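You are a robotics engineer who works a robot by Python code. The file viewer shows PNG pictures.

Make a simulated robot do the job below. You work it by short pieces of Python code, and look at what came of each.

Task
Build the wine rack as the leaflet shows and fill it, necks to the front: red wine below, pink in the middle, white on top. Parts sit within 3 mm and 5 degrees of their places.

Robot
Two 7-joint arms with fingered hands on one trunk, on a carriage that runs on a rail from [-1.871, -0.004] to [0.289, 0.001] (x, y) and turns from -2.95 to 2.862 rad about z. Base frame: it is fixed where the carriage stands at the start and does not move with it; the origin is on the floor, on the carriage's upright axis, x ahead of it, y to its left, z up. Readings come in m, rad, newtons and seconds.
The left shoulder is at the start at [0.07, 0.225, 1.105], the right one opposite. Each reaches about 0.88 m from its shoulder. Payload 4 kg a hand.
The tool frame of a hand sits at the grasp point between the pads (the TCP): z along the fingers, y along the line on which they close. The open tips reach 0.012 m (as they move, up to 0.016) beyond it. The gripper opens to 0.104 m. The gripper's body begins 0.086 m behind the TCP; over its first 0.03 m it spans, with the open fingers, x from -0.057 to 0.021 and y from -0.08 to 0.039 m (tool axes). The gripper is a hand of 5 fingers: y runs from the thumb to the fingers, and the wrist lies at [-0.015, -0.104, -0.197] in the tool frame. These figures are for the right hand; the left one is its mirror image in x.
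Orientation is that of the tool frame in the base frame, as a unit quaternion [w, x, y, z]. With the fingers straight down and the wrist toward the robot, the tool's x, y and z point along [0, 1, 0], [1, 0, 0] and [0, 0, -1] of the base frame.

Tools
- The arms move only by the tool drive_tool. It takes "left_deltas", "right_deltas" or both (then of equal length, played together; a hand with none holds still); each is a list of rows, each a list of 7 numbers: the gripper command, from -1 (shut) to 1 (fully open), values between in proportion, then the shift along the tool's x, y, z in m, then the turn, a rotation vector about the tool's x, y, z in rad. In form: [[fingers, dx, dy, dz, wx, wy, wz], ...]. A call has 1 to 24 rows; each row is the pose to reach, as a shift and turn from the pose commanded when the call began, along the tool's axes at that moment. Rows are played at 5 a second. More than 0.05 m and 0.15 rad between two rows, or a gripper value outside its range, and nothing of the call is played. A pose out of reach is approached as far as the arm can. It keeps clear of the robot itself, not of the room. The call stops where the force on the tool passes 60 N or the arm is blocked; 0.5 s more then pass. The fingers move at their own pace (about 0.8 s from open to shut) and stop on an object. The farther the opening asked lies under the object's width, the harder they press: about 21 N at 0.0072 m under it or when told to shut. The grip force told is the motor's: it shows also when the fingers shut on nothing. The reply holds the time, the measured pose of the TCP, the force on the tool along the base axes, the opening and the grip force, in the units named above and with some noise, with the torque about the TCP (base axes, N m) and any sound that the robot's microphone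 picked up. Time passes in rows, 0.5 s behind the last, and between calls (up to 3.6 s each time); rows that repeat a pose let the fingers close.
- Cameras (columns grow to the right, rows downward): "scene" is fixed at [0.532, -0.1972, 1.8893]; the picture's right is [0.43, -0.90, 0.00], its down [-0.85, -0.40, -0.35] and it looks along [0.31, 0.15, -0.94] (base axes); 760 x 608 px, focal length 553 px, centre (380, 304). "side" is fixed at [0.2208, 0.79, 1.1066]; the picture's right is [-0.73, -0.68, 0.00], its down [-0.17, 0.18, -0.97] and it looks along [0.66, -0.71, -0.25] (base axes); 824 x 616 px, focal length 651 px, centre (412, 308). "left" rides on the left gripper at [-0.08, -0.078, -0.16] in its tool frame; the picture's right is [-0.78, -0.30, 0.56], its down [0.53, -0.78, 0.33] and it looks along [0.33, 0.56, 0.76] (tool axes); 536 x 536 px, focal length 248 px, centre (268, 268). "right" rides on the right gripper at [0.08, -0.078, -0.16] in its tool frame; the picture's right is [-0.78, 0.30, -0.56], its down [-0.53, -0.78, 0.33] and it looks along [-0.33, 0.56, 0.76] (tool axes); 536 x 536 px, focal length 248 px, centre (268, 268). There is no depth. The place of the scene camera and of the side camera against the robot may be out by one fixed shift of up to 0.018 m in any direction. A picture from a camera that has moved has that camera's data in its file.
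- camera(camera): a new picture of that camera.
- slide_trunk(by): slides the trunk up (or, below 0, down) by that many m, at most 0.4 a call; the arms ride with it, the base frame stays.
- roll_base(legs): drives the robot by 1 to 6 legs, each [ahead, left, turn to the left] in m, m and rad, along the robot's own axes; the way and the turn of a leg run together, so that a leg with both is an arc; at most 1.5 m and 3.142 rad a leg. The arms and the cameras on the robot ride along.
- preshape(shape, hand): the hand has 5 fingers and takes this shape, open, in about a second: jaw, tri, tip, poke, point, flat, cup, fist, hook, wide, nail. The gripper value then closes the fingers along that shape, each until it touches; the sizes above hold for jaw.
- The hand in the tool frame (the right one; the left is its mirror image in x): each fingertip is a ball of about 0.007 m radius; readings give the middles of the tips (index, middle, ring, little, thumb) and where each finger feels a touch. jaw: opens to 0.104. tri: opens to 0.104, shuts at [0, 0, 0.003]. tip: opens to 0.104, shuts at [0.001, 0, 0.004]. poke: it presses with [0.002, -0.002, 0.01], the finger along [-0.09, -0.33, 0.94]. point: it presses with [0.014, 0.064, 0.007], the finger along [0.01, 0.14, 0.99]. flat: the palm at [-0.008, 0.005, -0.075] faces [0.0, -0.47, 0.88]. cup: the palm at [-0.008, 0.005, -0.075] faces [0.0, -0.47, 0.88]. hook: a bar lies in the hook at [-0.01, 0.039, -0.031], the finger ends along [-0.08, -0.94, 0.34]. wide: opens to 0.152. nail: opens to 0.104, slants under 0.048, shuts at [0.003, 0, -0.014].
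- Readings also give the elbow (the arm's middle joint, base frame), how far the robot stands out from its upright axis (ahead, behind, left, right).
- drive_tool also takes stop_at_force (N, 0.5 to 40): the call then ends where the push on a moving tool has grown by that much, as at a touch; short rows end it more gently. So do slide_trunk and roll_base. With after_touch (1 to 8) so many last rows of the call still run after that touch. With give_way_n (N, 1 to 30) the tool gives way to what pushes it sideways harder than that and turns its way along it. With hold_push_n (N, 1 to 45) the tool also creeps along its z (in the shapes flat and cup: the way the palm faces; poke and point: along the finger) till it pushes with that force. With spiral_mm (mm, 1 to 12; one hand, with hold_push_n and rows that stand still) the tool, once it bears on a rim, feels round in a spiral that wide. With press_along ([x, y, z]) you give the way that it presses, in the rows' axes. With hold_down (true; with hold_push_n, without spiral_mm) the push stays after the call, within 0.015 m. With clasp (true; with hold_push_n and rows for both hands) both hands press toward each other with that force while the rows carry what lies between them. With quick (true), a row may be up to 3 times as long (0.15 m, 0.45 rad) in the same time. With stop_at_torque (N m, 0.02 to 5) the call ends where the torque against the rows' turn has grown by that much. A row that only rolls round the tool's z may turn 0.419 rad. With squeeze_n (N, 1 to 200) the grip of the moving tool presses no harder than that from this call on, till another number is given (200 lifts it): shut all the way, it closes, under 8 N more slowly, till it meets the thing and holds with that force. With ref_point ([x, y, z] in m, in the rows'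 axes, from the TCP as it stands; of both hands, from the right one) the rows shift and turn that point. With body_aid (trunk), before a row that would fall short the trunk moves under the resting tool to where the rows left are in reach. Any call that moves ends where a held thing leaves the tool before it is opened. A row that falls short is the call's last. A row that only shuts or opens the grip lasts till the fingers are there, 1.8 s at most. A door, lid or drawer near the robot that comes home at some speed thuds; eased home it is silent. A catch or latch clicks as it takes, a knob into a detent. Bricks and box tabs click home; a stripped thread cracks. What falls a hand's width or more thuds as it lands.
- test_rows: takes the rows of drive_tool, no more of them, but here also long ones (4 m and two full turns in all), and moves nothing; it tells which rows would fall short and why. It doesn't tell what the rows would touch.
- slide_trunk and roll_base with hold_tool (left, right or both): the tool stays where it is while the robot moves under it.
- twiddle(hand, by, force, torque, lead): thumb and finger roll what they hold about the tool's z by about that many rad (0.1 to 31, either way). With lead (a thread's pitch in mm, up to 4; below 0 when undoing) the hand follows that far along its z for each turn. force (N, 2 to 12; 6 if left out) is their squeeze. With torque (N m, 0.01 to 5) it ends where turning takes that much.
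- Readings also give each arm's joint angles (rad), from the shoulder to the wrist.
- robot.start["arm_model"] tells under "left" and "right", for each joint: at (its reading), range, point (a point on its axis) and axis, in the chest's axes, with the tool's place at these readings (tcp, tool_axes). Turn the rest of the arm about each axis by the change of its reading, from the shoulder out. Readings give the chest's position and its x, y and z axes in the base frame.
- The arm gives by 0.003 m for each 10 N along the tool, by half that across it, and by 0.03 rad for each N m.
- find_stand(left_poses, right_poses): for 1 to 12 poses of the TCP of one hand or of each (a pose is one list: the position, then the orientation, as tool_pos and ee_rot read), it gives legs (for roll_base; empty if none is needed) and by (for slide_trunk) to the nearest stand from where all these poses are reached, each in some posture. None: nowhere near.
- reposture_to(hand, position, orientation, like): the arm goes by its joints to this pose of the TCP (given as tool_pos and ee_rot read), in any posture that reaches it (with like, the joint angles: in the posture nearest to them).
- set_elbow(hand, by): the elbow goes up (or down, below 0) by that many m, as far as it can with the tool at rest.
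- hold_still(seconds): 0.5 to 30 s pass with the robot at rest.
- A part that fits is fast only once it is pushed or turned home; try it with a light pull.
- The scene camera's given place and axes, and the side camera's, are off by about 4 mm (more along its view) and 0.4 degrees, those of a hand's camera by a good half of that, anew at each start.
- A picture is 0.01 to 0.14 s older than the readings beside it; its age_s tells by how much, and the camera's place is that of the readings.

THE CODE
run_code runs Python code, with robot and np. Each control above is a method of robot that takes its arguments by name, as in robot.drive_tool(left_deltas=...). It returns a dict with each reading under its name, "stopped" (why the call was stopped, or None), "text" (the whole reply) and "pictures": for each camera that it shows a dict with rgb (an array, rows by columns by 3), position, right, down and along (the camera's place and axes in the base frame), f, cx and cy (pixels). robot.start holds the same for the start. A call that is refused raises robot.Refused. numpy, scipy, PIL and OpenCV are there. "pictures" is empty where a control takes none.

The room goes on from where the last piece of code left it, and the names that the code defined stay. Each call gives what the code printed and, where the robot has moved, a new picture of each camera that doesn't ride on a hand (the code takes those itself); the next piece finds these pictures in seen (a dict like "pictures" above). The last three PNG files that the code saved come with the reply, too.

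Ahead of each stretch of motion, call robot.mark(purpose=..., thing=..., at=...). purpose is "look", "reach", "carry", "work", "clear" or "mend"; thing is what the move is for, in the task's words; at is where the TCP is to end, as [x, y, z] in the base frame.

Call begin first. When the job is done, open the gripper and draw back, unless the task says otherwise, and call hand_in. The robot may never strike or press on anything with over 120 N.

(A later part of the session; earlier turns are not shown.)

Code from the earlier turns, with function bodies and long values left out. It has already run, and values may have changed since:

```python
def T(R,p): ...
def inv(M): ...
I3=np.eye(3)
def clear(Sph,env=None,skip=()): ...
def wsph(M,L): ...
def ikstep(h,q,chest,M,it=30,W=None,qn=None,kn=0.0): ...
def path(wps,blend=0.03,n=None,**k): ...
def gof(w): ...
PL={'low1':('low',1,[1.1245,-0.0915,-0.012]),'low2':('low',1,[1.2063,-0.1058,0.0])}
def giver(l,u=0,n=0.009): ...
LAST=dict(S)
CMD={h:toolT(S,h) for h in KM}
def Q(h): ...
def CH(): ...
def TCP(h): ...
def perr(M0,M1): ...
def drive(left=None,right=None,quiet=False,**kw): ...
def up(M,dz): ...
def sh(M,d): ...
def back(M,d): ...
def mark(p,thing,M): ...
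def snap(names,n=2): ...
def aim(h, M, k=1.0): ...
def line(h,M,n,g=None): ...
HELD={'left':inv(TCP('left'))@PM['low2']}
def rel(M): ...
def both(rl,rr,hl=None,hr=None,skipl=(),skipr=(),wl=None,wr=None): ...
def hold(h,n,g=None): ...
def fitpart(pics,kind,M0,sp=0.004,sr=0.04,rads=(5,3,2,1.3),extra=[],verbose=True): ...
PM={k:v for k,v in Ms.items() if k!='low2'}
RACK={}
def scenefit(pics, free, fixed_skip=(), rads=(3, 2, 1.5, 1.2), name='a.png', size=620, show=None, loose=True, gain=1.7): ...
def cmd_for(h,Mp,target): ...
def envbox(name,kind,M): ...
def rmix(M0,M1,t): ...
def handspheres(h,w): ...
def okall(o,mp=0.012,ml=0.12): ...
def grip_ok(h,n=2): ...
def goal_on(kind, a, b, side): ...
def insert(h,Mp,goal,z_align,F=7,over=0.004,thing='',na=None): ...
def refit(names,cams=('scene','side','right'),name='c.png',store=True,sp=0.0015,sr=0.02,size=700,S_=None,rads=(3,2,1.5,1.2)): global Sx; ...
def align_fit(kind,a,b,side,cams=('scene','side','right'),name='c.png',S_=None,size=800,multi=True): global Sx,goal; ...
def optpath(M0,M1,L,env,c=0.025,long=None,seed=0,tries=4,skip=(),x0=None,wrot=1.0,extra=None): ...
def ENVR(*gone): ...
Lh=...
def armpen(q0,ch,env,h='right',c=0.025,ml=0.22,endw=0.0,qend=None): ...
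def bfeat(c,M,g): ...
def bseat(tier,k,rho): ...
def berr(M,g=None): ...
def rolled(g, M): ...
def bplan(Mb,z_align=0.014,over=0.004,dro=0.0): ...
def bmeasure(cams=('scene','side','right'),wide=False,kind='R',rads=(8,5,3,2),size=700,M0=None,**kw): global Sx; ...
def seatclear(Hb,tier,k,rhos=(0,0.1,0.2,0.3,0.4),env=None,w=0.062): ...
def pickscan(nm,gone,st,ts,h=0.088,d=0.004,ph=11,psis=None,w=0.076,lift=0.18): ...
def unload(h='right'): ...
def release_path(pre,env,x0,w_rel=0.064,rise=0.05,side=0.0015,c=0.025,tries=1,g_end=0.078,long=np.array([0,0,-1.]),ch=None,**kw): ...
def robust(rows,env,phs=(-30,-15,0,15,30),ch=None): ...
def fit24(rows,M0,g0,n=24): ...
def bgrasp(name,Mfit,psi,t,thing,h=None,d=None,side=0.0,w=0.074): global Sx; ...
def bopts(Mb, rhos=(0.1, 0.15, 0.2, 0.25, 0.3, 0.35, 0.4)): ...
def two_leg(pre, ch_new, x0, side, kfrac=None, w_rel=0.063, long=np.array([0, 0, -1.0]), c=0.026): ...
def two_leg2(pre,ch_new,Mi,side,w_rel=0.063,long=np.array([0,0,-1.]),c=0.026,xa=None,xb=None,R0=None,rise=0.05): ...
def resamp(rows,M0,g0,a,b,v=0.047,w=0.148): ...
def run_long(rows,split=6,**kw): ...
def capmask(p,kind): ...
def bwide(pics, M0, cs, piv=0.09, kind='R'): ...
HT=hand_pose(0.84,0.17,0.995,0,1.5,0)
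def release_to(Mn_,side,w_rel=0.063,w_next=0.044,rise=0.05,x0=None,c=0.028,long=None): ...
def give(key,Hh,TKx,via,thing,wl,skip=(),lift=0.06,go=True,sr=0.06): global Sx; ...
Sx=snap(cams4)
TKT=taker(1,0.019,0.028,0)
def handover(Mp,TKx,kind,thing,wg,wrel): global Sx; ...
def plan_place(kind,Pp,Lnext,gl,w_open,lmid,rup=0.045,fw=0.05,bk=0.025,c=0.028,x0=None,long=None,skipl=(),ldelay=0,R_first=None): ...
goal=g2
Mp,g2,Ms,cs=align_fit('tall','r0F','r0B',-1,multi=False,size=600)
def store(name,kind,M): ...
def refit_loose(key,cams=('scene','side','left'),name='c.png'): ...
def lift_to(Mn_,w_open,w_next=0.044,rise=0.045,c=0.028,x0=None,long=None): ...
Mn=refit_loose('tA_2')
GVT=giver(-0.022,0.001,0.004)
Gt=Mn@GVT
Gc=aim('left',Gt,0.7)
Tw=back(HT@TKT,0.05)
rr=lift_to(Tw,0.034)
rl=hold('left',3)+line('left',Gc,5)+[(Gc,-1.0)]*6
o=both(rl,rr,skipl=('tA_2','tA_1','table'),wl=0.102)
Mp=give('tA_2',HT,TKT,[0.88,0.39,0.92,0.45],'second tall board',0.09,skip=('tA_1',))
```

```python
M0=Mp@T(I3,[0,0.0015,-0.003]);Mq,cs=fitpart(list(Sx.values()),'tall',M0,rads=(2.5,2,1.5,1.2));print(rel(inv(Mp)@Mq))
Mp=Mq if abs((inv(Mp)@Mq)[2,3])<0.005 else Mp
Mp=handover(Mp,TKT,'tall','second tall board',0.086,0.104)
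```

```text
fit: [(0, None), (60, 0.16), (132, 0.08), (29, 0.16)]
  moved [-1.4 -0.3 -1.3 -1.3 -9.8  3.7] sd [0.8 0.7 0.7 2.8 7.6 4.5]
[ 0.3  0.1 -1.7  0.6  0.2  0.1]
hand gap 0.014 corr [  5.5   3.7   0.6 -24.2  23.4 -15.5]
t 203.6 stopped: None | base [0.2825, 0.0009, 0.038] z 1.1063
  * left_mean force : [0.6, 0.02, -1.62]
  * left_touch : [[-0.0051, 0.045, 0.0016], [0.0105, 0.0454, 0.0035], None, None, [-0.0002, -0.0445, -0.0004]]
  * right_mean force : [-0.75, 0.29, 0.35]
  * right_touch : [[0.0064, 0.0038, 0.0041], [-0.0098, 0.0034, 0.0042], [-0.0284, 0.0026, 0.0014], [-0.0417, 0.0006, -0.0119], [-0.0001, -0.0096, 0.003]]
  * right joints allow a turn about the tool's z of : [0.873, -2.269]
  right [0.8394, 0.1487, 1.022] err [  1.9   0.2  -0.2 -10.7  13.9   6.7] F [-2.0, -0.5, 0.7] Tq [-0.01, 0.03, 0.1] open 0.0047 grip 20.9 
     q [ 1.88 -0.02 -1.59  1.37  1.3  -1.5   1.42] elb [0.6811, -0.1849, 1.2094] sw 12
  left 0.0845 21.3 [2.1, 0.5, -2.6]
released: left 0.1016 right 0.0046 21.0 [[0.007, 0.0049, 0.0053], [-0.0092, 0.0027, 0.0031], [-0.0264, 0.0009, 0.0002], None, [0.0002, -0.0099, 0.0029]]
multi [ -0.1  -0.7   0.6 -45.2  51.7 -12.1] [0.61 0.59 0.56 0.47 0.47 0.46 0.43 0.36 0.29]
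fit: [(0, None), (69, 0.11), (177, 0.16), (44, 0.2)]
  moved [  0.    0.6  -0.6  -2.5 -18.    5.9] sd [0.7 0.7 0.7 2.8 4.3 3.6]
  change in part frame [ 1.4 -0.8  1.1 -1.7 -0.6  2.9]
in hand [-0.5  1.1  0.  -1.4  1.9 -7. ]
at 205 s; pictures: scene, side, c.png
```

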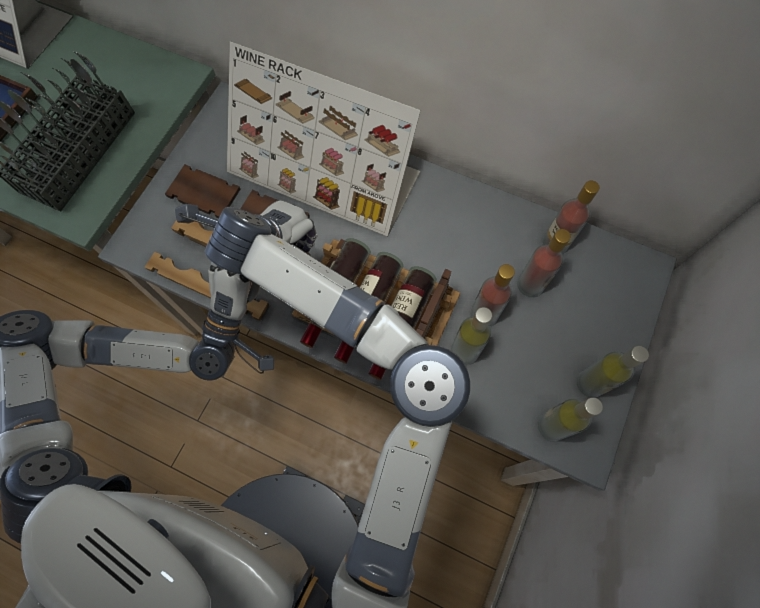

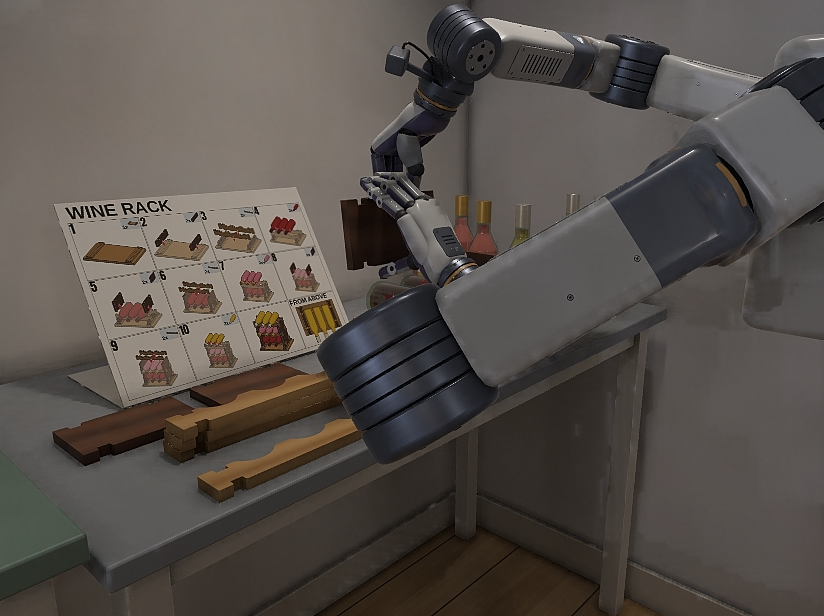

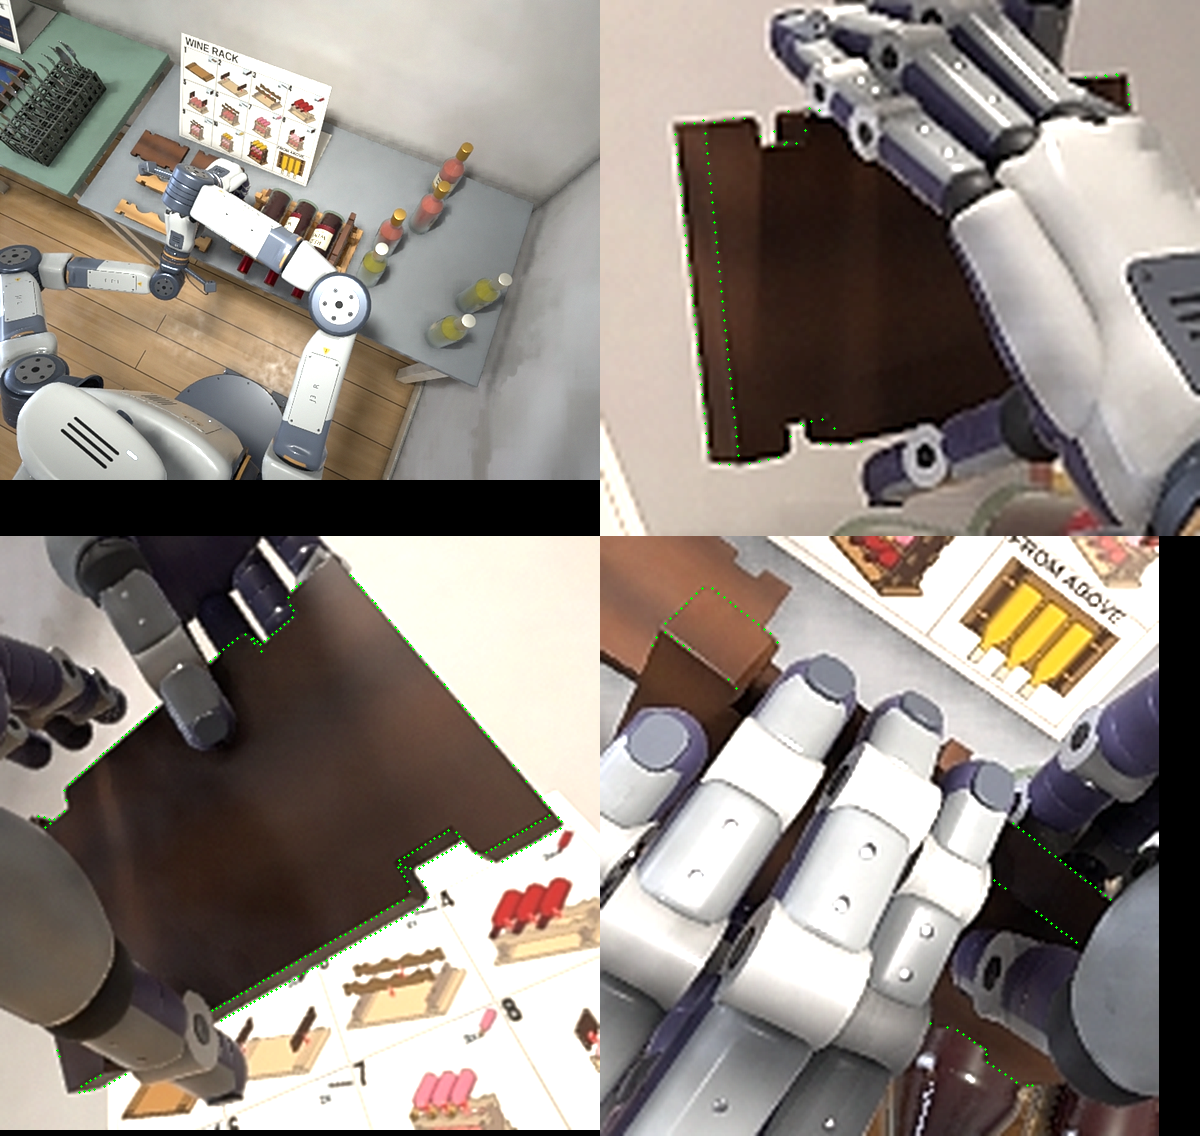

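```python
goal=goal_on('tall','r0F','r0B',1);Pp=up(goal,0.03)@inv(HELD['right']);Pp=sh(Pp,np.array([-0.003,0.001,0.002]))
GVR=giver(-0.0345,0.0025,0.0045);Gr=PM['r2_3']@GVR;Ln=up(Gr,0.04)
rl,rr,o=plan_place('tall',Pp,Ln,gof(0.068),0.104,[0.83,0.34,0.95],fw=0.08)
```

```text
opt cost 0.701 minclear 0.032 [ 0.002  0.005  0.005 -0.001  0.008  0.014  0.007 -0.009 -0.026  0.02  -0.   ]
left n 17 err 0.0000 lim 0.16 | hand 0.031 r2_3 s40 r15 | arm 0.167 table s9 r0 | q [ 1.28  1.14 -1.41  1.73  1.03 -0.96  0.71] elb [0.49 0.53 1.06]
right n 17 err 0.0000 lim 0.39 | hand 0.010 R3 s87 r16 | arm 0.106 W1 s6 r16 | q [ 1.48 -0.   -1.26  0.75  1.85 -1.34 -0.96] elb [ 0.7  -0.19  1.08]
pair [0.016, 0.037, 0.056, 0.042, 0.023, 0.028, 0.057, 0.088, 0.119, 0.138, 0.137, 0.131, 0.132, 0.141, 0.144, 0.143, 0.144]
test: ['every row is in reach']
part-left [0.016 0.048 0.056 0.042 0.023 0.028 0.057 0.088 0.119 0.138 0.137 0.131 0.132 0.141 0.148 0.15  0.153]
env r [66, 63, 60, 58, 56, 53, 50, 47, 44, 40, 37, 34, 32, 31, 19, 11, 9]
env l [79, 89, 94, 105, 121, 132, 129, 127, 122, 112, 101, 89, 78, 65, 44, 31, 31] True 17
at 205 s; pictures: scene, side
```

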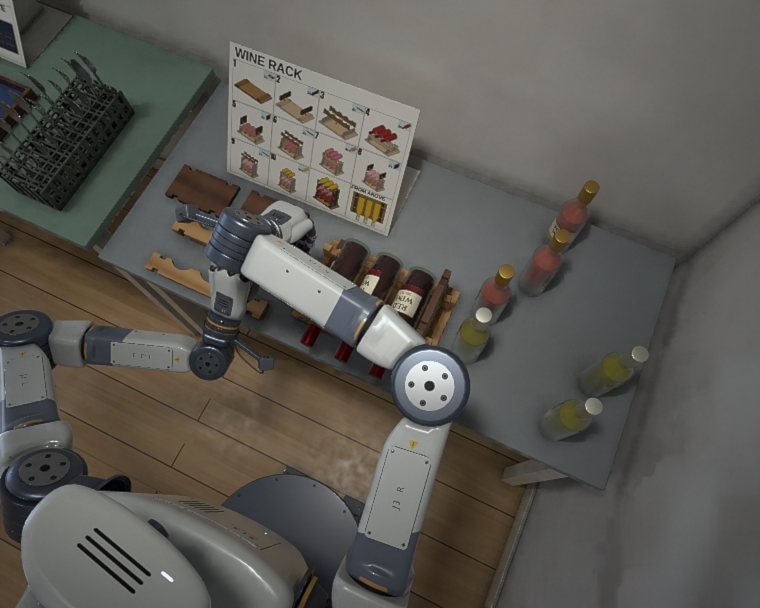

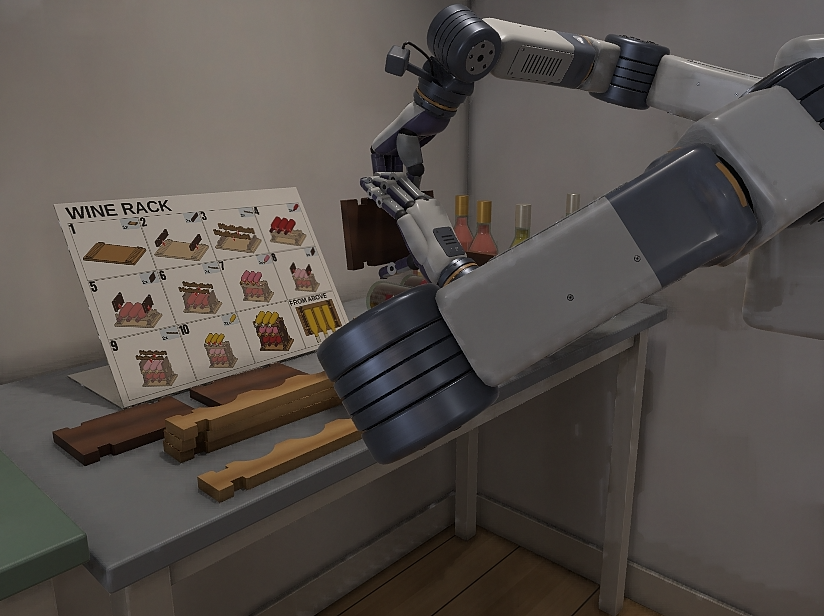

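```python
mark('carry','second tall board',goal@inv(HELD['right']));r=drive(left=rl,right=rr)
Mp,g2,Ms,cs=align_fit('tall','r0F','r0B',1)
```

```text
t 209.6 stopped: None | base [0.2825, 0.0009, 0.038] z 1.1082
  * right_touch : [[0.0026, 0.0062, 0.0036], [-0.0116, 0.0037, 0.0032], [-0.0279, 0.0007, 0.0006], [-0.0421, 0.0001, -0.0133], [-0.0031, -0.0098, 0.0031]]
  * left joints allow a turn about the tool's z of : [2.967, -2.793]
  * right joints allow a turn about the tool's z of : [2.618, -0.175]
  left [0.8737, 0.3734, 0.8395] err [-3.2  0.7  2.6  7.1 -1.4  3.2] F [0.2, -0.3, 0.0] Tq [0.0, 0.02, -0.01] open 0.07 grip 0.0 
     q [ 1.25  1.14 -1.37  1.74  1.02 -0.98  0.71] elb [0.4853, 0.5364, 1.0638] sw -2
  right [0.9104, 0.1195, 0.9257] err [ 1.3 -0.2 -2.5 -3.3  7.8 -0.5] F [-0.3, -0.6, -0.7] Tq [-0.02, -0.01, -0.01] open 0.0047 grip 20.5 
     q [ 1.48 -0.02 -1.24  0.72  1.83 -1.35 -0.97] elb [0.6991, -0.1871, 1.084] sw -20
multi [  2.7  -1.2   0.3   6.  -34.8   4.3] [0.81 0.8  0.8  0.8  0.8  0.78 0.78 0.72 0.59]
fit: [(443, 0.12), (955, 0.23), (558, 0.16)]
  obj 0 tall moved [0.1 0.2 1.  5.6 1.7 3.1] sd [0.2 0.3 0.7 2.7 3.9 2.4]
  pic shifts [[-0.2, -0.2, 0.4, 0.1, -0.1, 0.1], [-0.2, -0.1, 0.4, 0.3, 0.0, -0.1], [0.1, -0.1, 0.1, -1.4, 0.8, 1.3]]
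  in-hand change [3.7 0.6 0.9 0.7 0.4 1.9]  part vs goal [ 1.8 30.3  0.1  0.5  0.4  1.5]
fit: [(445, 0.12), (956, 0.23), (557, 0.15)]
  obj 0 tall moved [ 0.   0.  -0.1  1.3  0.6  0.4] sd [0.2 0.3 0.7 2.7 4.  2.5]
  obj 1 rail moved [ 0.1  0.6  0.3  0.5 -2.9  1.1] sd [ 0.3  0.3  0.4  4.3 13.1  2.9]
  obj 2 rail moved [-0.3  0.2  0.2  0.4  0.6  1.1] sd [0.4 0.6 0.8 9.2 9.3 5.3]
  pic shifts [[-0.2, -0.2, 0.4, 0.1, -0.1, 0.1], [-0.1, -0.1, 0.4, 0.2, 0.0, -0.0], [0.2, -0.1, -0.2, -0.9, 0.9, 1.4]]
  r0F vs stored [-0.6  0.3 -0.1  0.2  0.1 -0. ]
  r0B vs stored [-0.2  0.2  0.3 -0.   0.1 -0. ]
  goal moved [-0.2  0.3 -0.4  0.  -0.2  0. ]  part vs new goal [ 2.1 29.9  0.5  0.5  0.6  1.4]
  notch offset at r0F [ 3.1 -0.6 28.7]
  notch offset at r0B [ 3.1  0.5 31.2]
at 210 s; pictures: scene, side, c.png
```

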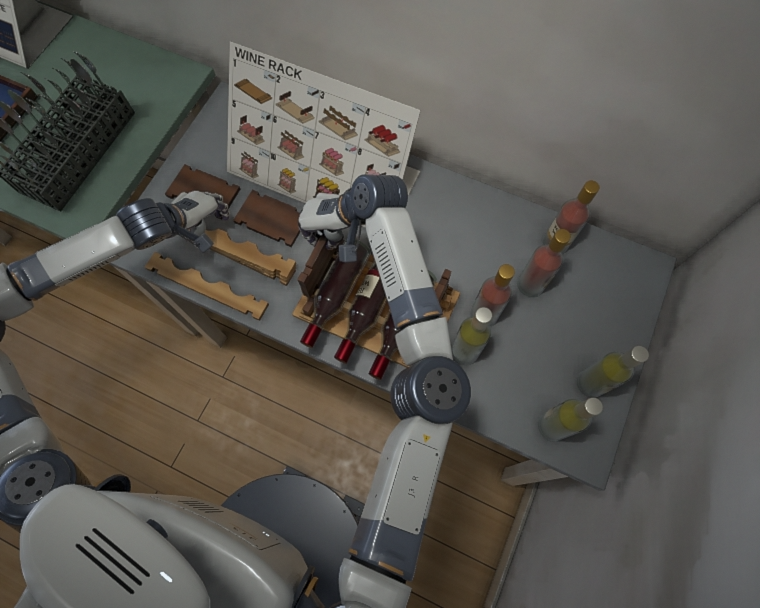

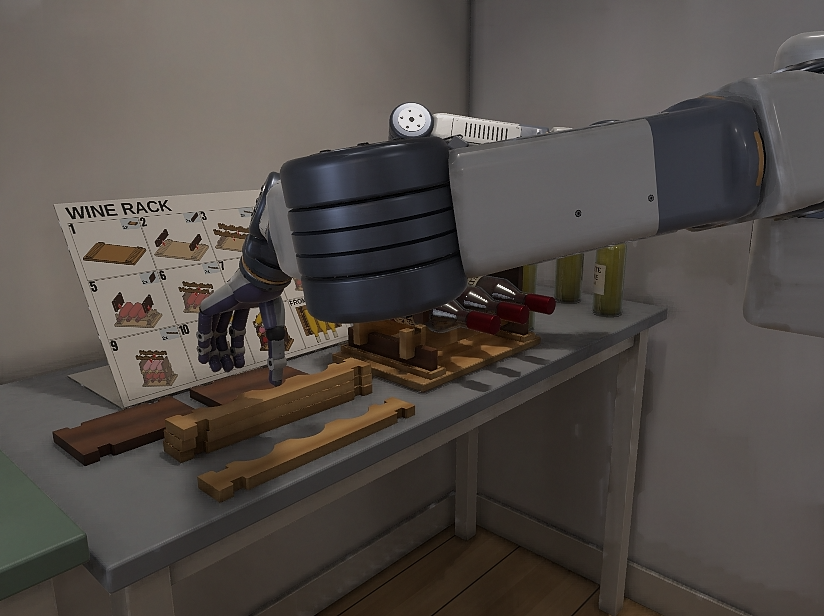

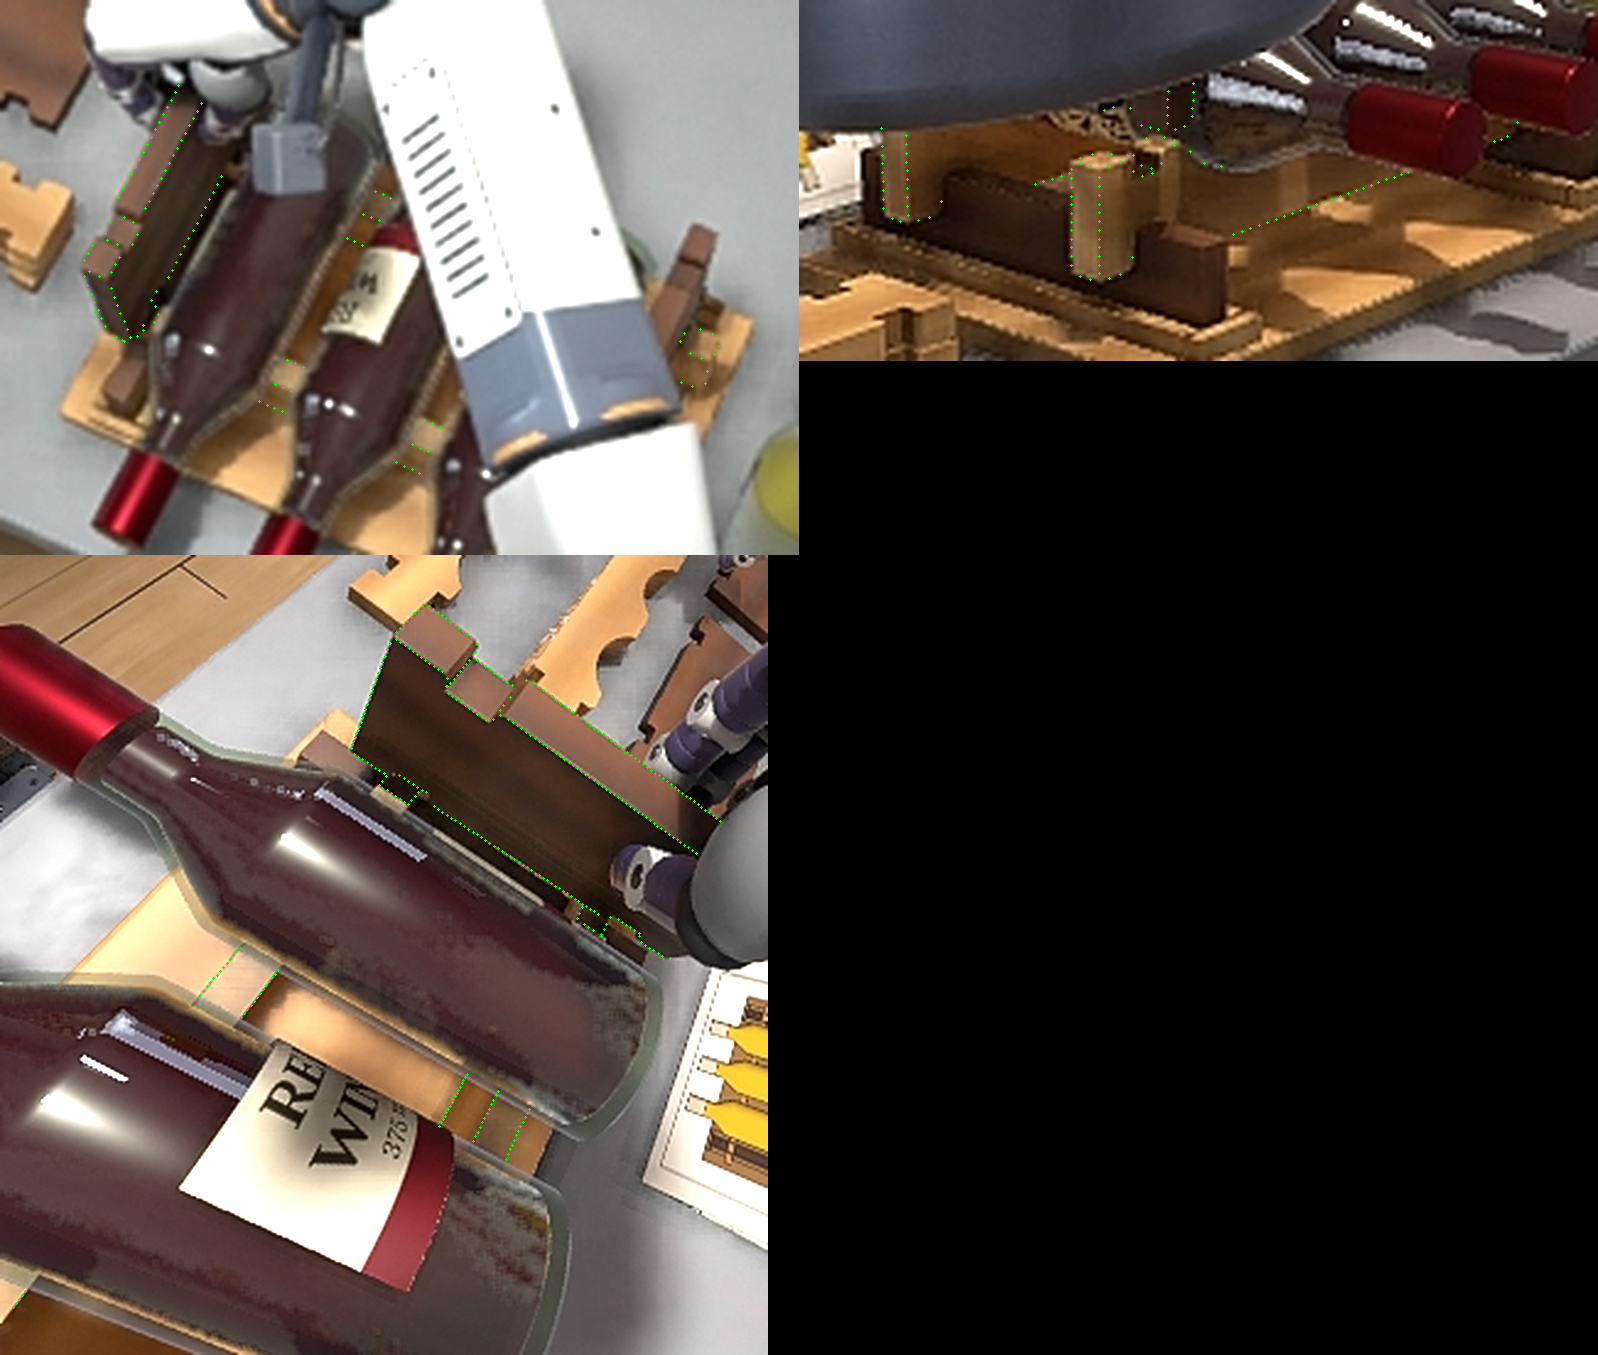

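```python
goal=g2
r=insert('right',Mp,goal,0.020,F=7,over=0.004,thing='second tall board',na=2)
Mp,g2,Ms,cs=align_fit('tall','r0F','r0B',1,multi=False,size=600)
```

```text
t 211.8 stopped: stopped in row 8 (right hand): the force on the tool changed by as much as was asked; the commanded pose now lies on the row's line, as far along as the tool got | base [0.2825, 0.0009, 0.038] z 1.1123
  * right_touch : [[0.0013, 0.0059, 0.0039], [-0.0099, 0.0033, 0.0035], [-0.0267, 0.0018, -0.0007], [-0.0424, 0.0003, -0.0123], [-0.0026, -0.009, 0.0037]]
  * right joints allow a turn about the tool's z of : [2.618, -0.175]
  * stopped in row 8 (right hand) : the force on the tool changed by as much as was asked; the commanded pose now lies on the row's line, as far along as the tool got
  right [0.9093, 0.1208, 0.9044] err [0. 0. 0. 0. 0. 0.] F [1.0, -0.3, 1.7] Tq [0.0, -0.03, -0.03] open 0.0044 grip 21.0 
     q [ 1.46 -0.03 -1.31  0.68  1.88 -1.32 -1.  ] elb [0.6981, -0.1804, 1.078] sw -16
went down 21.3 of 30.3
fit: [(461, 0.13), (978, 0.24), (493, 0.17)]
  obj 0 tall moved [  0.6  -0.1  -1.9   1.4   9.8 -17.7] sd [0.2 0.3 0.4 5.6 4.3 3.2]
  obj 1 rail moved [ 0.2  0.1  0.3 -1.5  0.4 -1.5] sd [ 0.4  0.5  0.4  4.9 13.6  4.9]
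  obj 2 rail moved [-0.1  0.1  0.2 -0.  -5.1  1. ] sd [0.4 0.6 0.8 9.4 8.8 5.8]
  pic shifts [[-0.1, -0.3, 0.5, 0.1, -0.1, 0.1], [-0.1, -0.1, 0.4, 0.2, 0.0, -0.0], [-0.4, -0.3, -1.1, -1.0, 1.7, 1.8]]
  r0F vs stored [-0.1  0.3 -0.2 -0.  -0.1  0.1]
  r0B vs stored [-0.1  0.2  0.1  0.3  0.1  0. ]
  goal moved [ 0.3 -0.1  0.3  0.   0.2  0. ]  part vs new goal [ 0.5  7.3 -0.9  0.1 -1.2 -0.7]
  notch offset at r0F [-0.2  1.9  8. ]
  notch offset at r0B [ 0.1 -0.1  6.6]
at 212 s; pictures: scene, side, c.png
```

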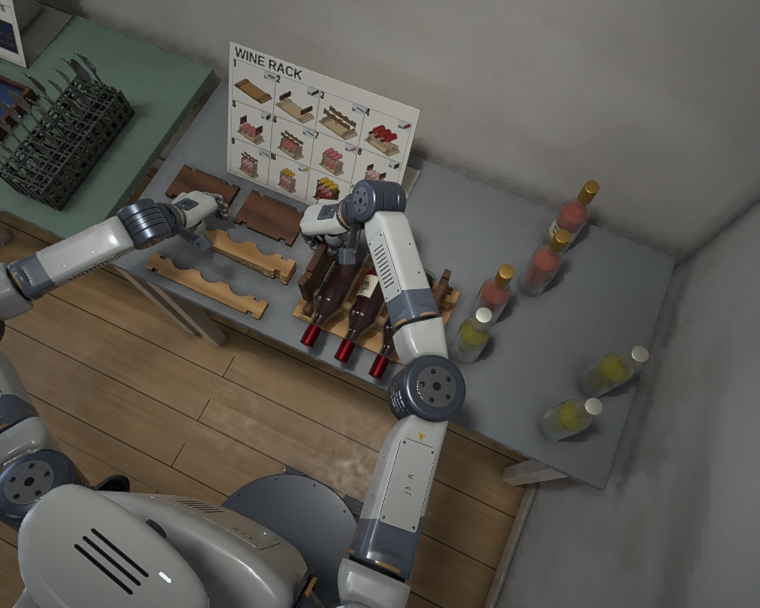

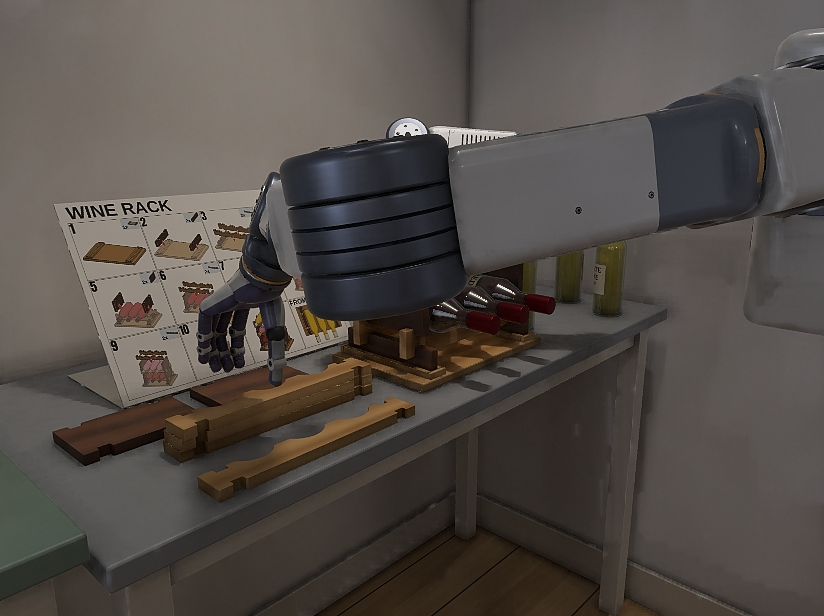

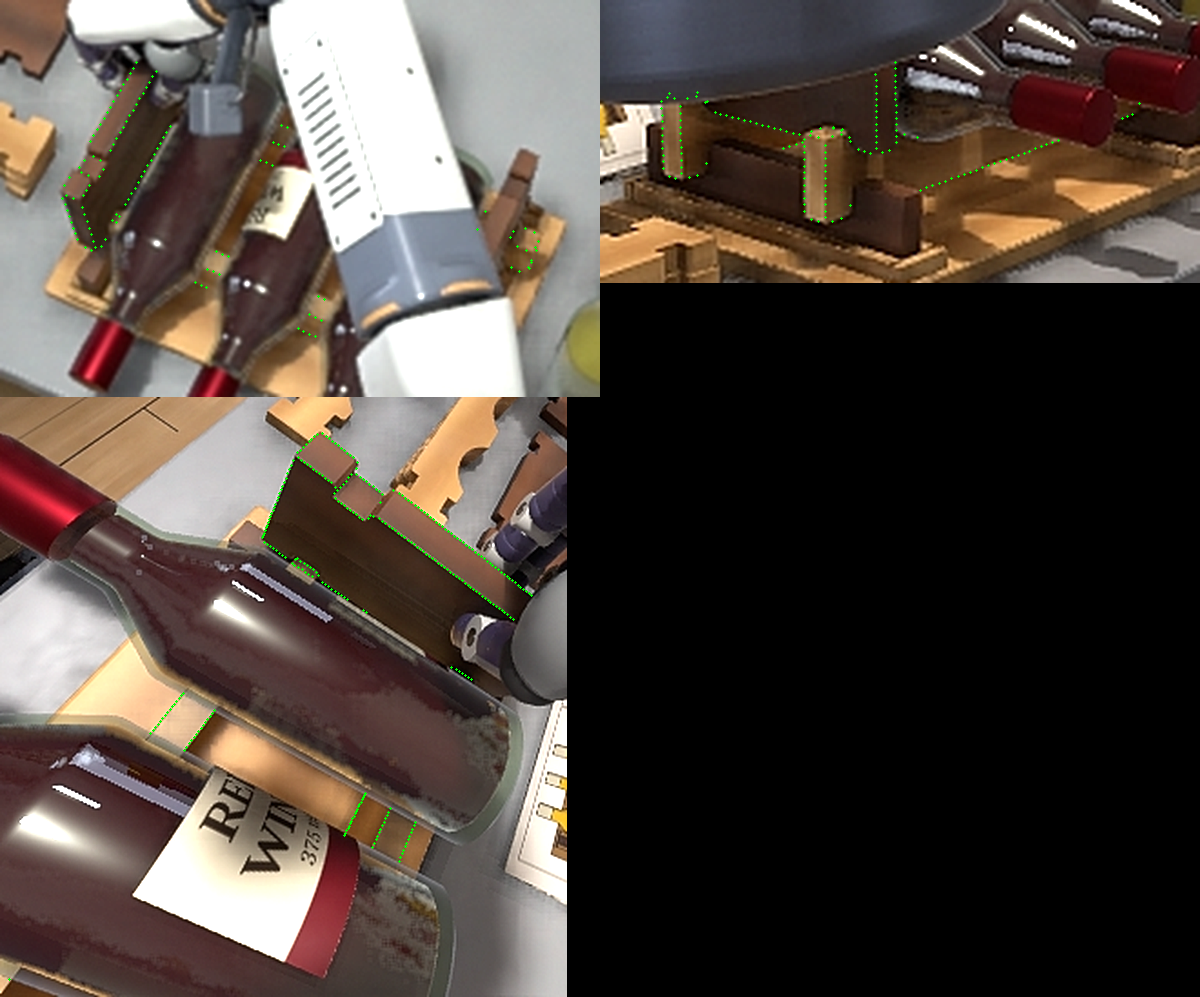

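```python
goal=g2
def insert2(Mp,goal,z_align,thing,F=7,over=0.004,purpose='work',bias=(0,0,0)):
    h='right';mark(purpose,thing,goal@inv(HELD[h]));C0=CMD[h];g=sh(goal,np.array(bias,float))
    Ma=cmd_for(h,Mp,up(g,z_align));Mc=cmd_for(h,Mp,up(g,-over));n=int(np.ceil((z_align+over)/0.0045))
    rows=[(T(rmix(C0,Ma,0.5),np.r_[(C0[:2,3]+Ma[:2,3])/2,Ma[2,3]]),-1),(Ma,-1)]+path([(Ma,-1),(Mc,-1)],n=n,a=0,b=0)
    z0=TCP(h)[2,3];r=drive(right=rows,stop_at_force=F);print('went down %.1f of %.1f'%((z0-TCP(h)[2,3])*1000,(C0[2,3]-Mc[2,3]-over)*1000));return r
r=insert2(Mp,goal,0.0105,'second tall board')
Mp,g2,Ms,cs=align_fit('tall','r0F','r0B',1,multi=False,size=600)
```

```text
t 213.4 stopped: stopped in row 6 (right hand): the force on the tool changed by as much as was asked; the commanded pose now lies on the row's line, as far along as the tool got | base [0.2825, 0.0009, 0.038] z 1.1124
  * right_touch : [[0.002, 0.0061, 0.0048], [-0.0095, 0.0037, 0.0042], [-0.0269, 0.0013, -0.0007], [-0.0422, -0.0014, -0.0113], [-0.0016, -0.0085, 0.0024]]
  * right joints allow a turn about the tool's z of : [2.618, -0.175]
  * stopped in row 6 (right hand) : the force on the tool changed by as much as was asked; the commanded pose now lies on the row's line, as far along as the tool got
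  right [0.909, 0.1207, 0.9047] err [0. 0. 0. 0. 0. 0.] F [2.0, 0.8, 1.6] Tq [0.01, -0.02, 0.0] open 0.0048 grip 20.8 
     q [ 1.46 -0.03 -1.3   0.69  1.88 -1.33 -1.02] elb [0.6957, -0.1801, 1.0779] sw -17
went down -0.3 of 7.1
fit: [(451, 0.13), (978, 0.24), (486, 0.16)]
  obj 0 tall moved [ -0.8   0.3   0.2   0.6  10.2 -22.2] sd [0.2 0.3 0.4 3.9 3.8 2.9]
  obj 1 rail moved [-0.   0.3  0.4 -1.7 -2.3 -1.5] sd [ 0.4  0.5  0.4  4.9 13.4  4.6]
  obj 2 rail moved [ -0.2   0.1  -0.2 -13.8  -4.6  -0.1] sd [0.4 0.6 0.9 8.7 8.8 5.7]
  pic shifts [[-0.1, -0.3, 0.4, 0.1, -0.1, 0.1], [-0.1, -0.1, 0.3, 0.2, 0.0, -0.0], [0.2, 0.5, 0.1, 1.5, 1.7, 0.2]]
  r0F vs stored [-0.3  0.4  0.   0.1 -0.1  0.1]
  r0B vs stored [-0.1 -0.2  0.2  0.3 -0.   0.8]
  goal moved [-0.1 -1.  -0.2  0.  -0.   0. ]  part vs new goal [-0.   8.6 -0.7  0.3 -1.2 -0.5]
  notch offset at r0F [-0.4  2.   8. ]
  notch offset at r0B [-0.4 -0.2  9.1]
at 213 s; pictures: scene, side, c.png
```

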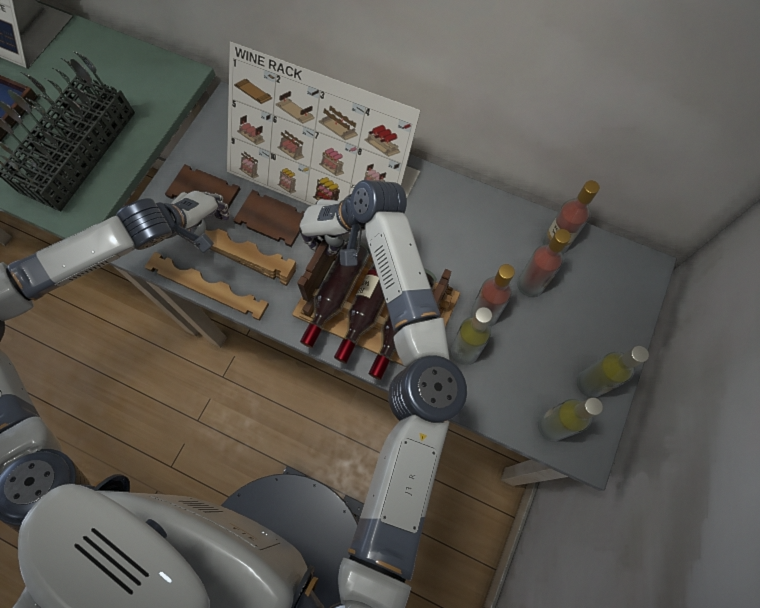

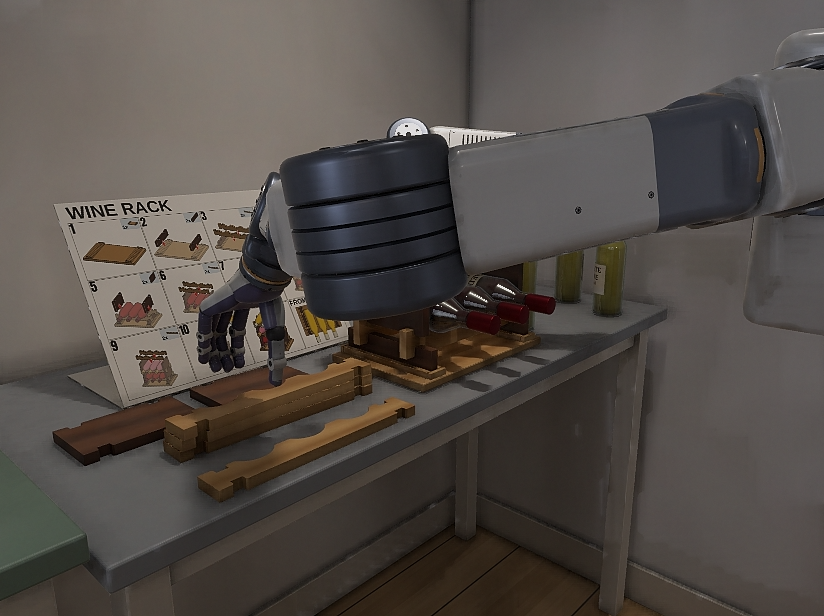

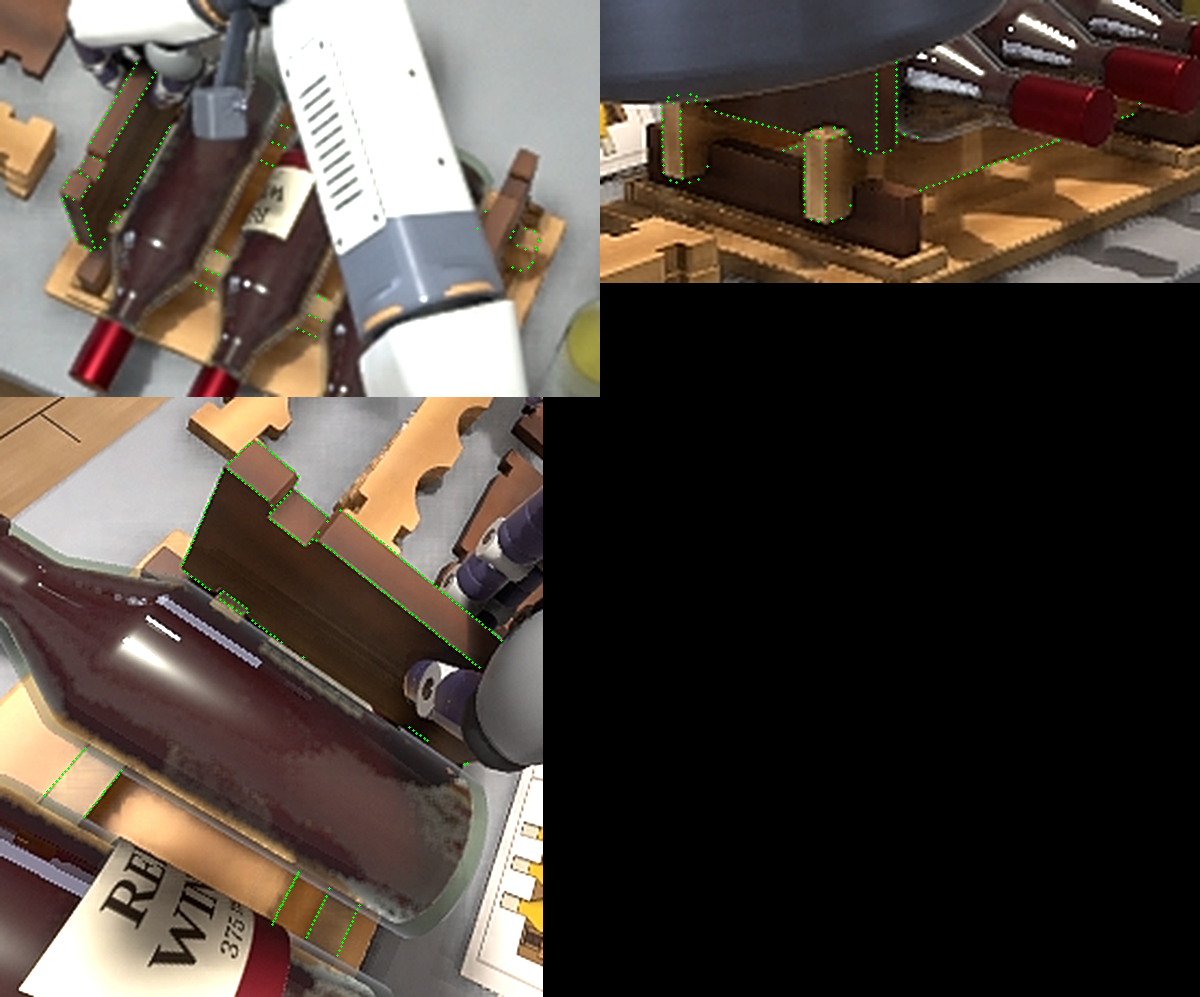

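```python
goal=goal_on('tall','r0F','r0B',1);C0=CMD['right'];Ma=cmd_for('right',Mp,up(goal,0.0155))
mark('mend','second tall board',goal@inv(HELD['right']))
r=drive(right=[(T(C0[:3,:3],np.r_[C0[:2,3],Ma[2,3]]),-1),(Ma,-1)])
Mp,g2,Ms,cs=align_fit('tall','r0F','r0B',1,multi=False,size=600)
```

```text
t 214.1 stopped: None | base [0.2825, 0.0009, 0.038] z 1.1124
  * right_touch : [[0.0019, 0.0062, 0.004], [-0.0101, 0.0036, 0.0041], [-0.0268, 0.0013, 0.0005], None, [-0.0022, -0.0088, 0.0024]]
  * right joints allow a turn about the tool's z of : [2.618, -0.175]
  right [0.9072, 0.1205, 0.9118] err [-1.6  0.2 -0.8 -3.9  4.1  2. ] F [-0.7, -0.3, -1.0] Tq [-0.02, -0.03, 0.0] open 0.0049 grip 21.2 
     q [ 1.47 -0.04 -1.3   0.68  1.88 -1.35 -1.03] elb [0.6986, -0.1769, 1.082] sw -17
fit: [(454, 0.13), (979, 0.24), (474, 0.15)]
  obj 0 tall moved [  0.7   0.3  -0.6  -8.  -23.7  -2.6] sd [0.2 0.3 0.4 4.6 3.9 3.1]
  obj 1 rail moved [ 0.   0.4  0.4 -0.6  0.5 -1.3] sd [ 0.4  0.4  0.4  4.7 13.2  4.8]
  obj 2 rail moved [-0.1  0.   0.3  0.2  0.5  0.4] sd [0.4 0.6 0.8 8.2 9.2 5.7]
  pic shifts [[-0.1, -0.2, 0.5, 0.1, -0.1, 0.1], [-0.1, -0.1, 0.3, 0.2, 0.0, -0.0], [0.1, 0.1, -0.9, 1.3, 2.1, 1.0]]
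  r0F vs stored [-0.4  0.4 -0.  -0.  -0.1  0. ]
  r0B vs stored [-0.   0.3  0.1 -0.   0.  -0. ]
  goal moved [ 0.   0.3 -0.2  0.  -0.2  0. ]  part vs new goal [-1.  13.9 -0.2 -0.7  0.2  1.1]
  notch offset at r0F [-0.2 -0.5 12.9]
  notch offset at r0B [-0.2 -0.2 14.8]
at 214 s; pictures: scene, side, c.png
```

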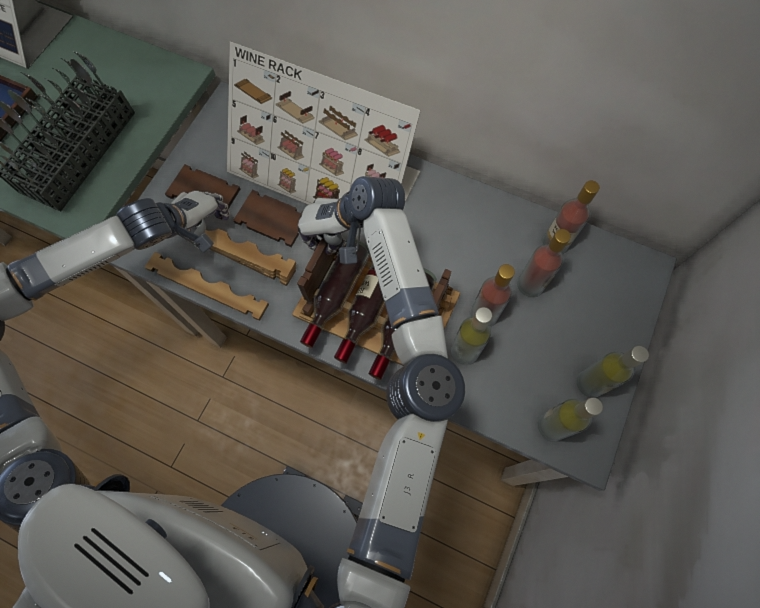

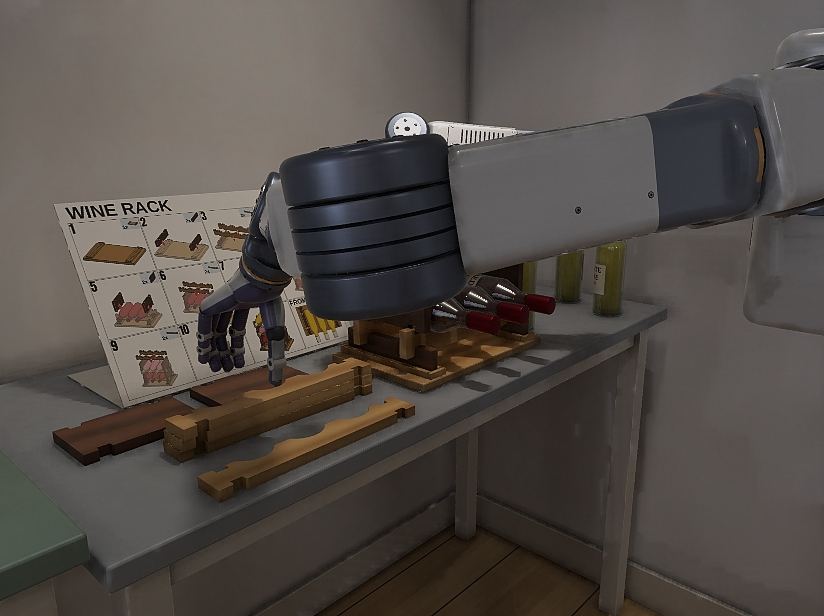

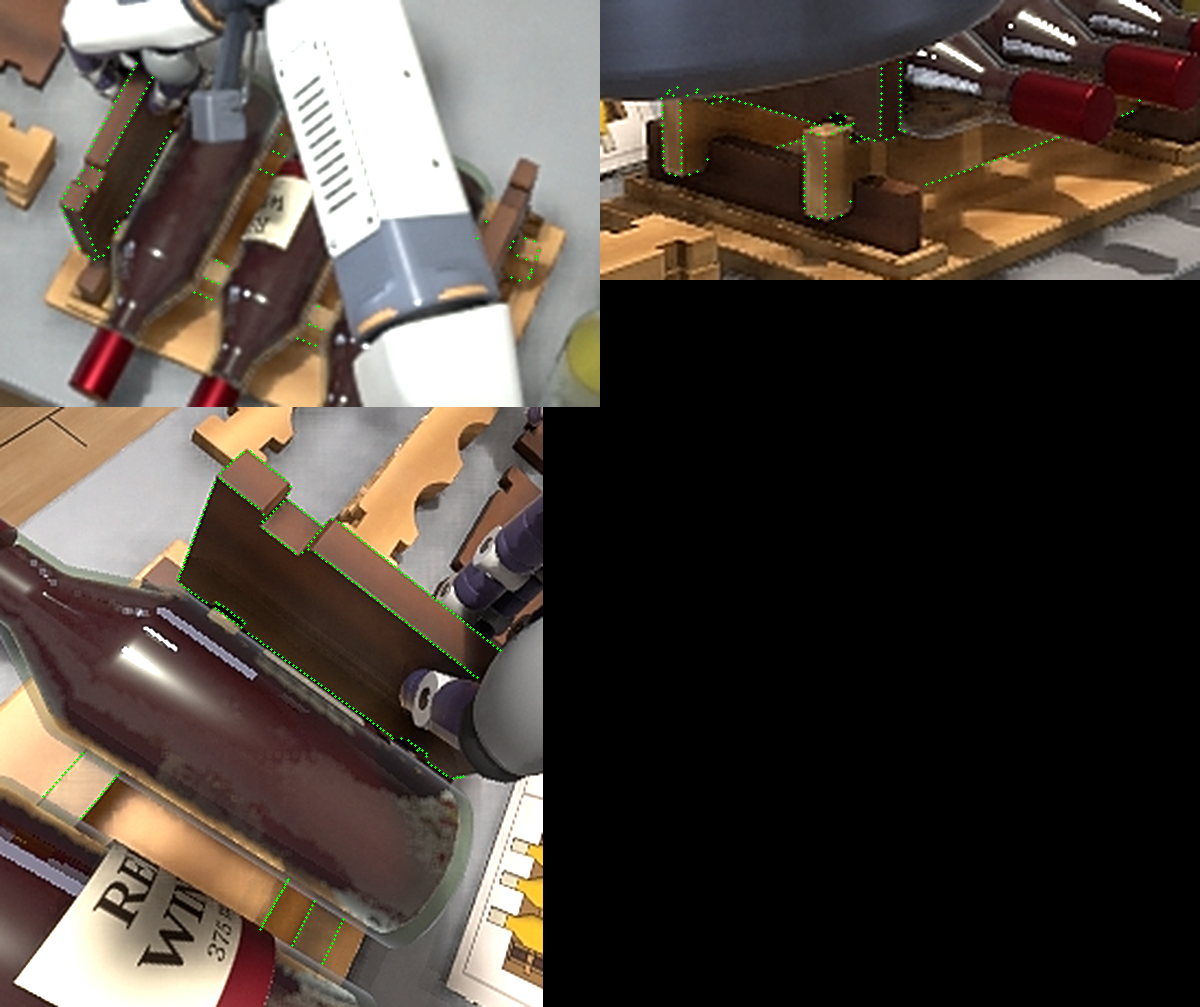

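```python
goal=g2
def straight_down(dz,thing,F=7,d=(0,0)):
    C0=CMD['right'];Mc=sh(C0,np.array([d[0],d[1],-dz]));mark('work',thing,goal@inv(HELD['right']));z0=TCP('right')[2,3]
    r=drive(right=path([(C0,-1),(Mc,-1)],n=int(np.ceil(dz/0.0045)),a=0,b=0),stop_at_force=F);print('went down %.1f'%((z0-TCP('right')[2,3])*1000));return r
r=straight_down(0.0195,'second tall board')
Mp,g2,Ms,cs=align_fit('tall','r0F','r0B',1,multi=False,size=600)
```

```text
t 216.0 stopped: stopped in row 5 (right hand): the force on the tool changed by as much as was asked; the commanded pose now lies on the row's line, as far along as the tool got | base [0.2825, 0.0009, 0.038] z 1.1123
  * right_touch : [[0.0023, 0.0058, 0.0037], [-0.0097, 0.0046, 0.0038], [-0.028, 0.001, 0.0002], None, [-0.002, -0.009, 0.0032]]
  * right joints allow a turn about the tool's z of : [2.618, -0.175]
  * stopped in row 5 (right hand) : the force on the tool changed by as much as was asked; the commanded pose now lies on the row's line, as far along as the tool got
  right [0.9087, 0.119, 0.8958] err [0. 0. 0. 0. 0. 0.] F [1.7, 0.5, 1.1] Tq [-0.01, 0.02, -0.02] open 0.0043 grip 21.4 
     q [ 1.46 -0.03 -1.33  0.68  1.9  -1.32 -1.05] elb [0.6948, -0.1792, 1.078] sw -15
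went down 16.0
fit: [(445, 0.13), (983, 0.24), (475, 0.15)]
  obj 0 tall moved [-0.7  0.8  1.9 11.9 18.8  0.8] sd [0.2 0.4 0.5 8.3 5.2 3.7]
  obj 1 rail moved [-0.   0.2  0.4 -1.   0.6 -2.3] sd [ 0.4  0.5  0.4  4.9 13.2  5.5]
  obj 2 rail moved [ -0.1  -0.1  -0.4 -16.4  -6.5   0.1] sd [0.4 0.6 0.9 8.5 8.8 5.8]
  pic shifts [[-0.2, -0.4, 0.6, 0.1, -0.1, 0.1], [-0.2, -0.1, 0.4, 0.2, 0.0, -0.0], [-0.0, 0.8, 0.0, 3.1, 2.0, 0.2]]
  r0F vs stored [-0.2  0.4  0.  -0.  -0.1  0.1]
  r0B vs stored [ 0.1 -0.4  0.1  0.4  0.   0.9]
  goal moved [ 0.  -1.3  0.   0.   0.1  0. ]  part vs new goal [-0.2  1.1  0.3  0.2 -0.   0.1]
  notch offset at r0F [-0.2 -0.2 -0.2]
  notch offset at r0B [-0.  -0.3  2.5]
at 216 s; pictures: scene, side, c.png
```

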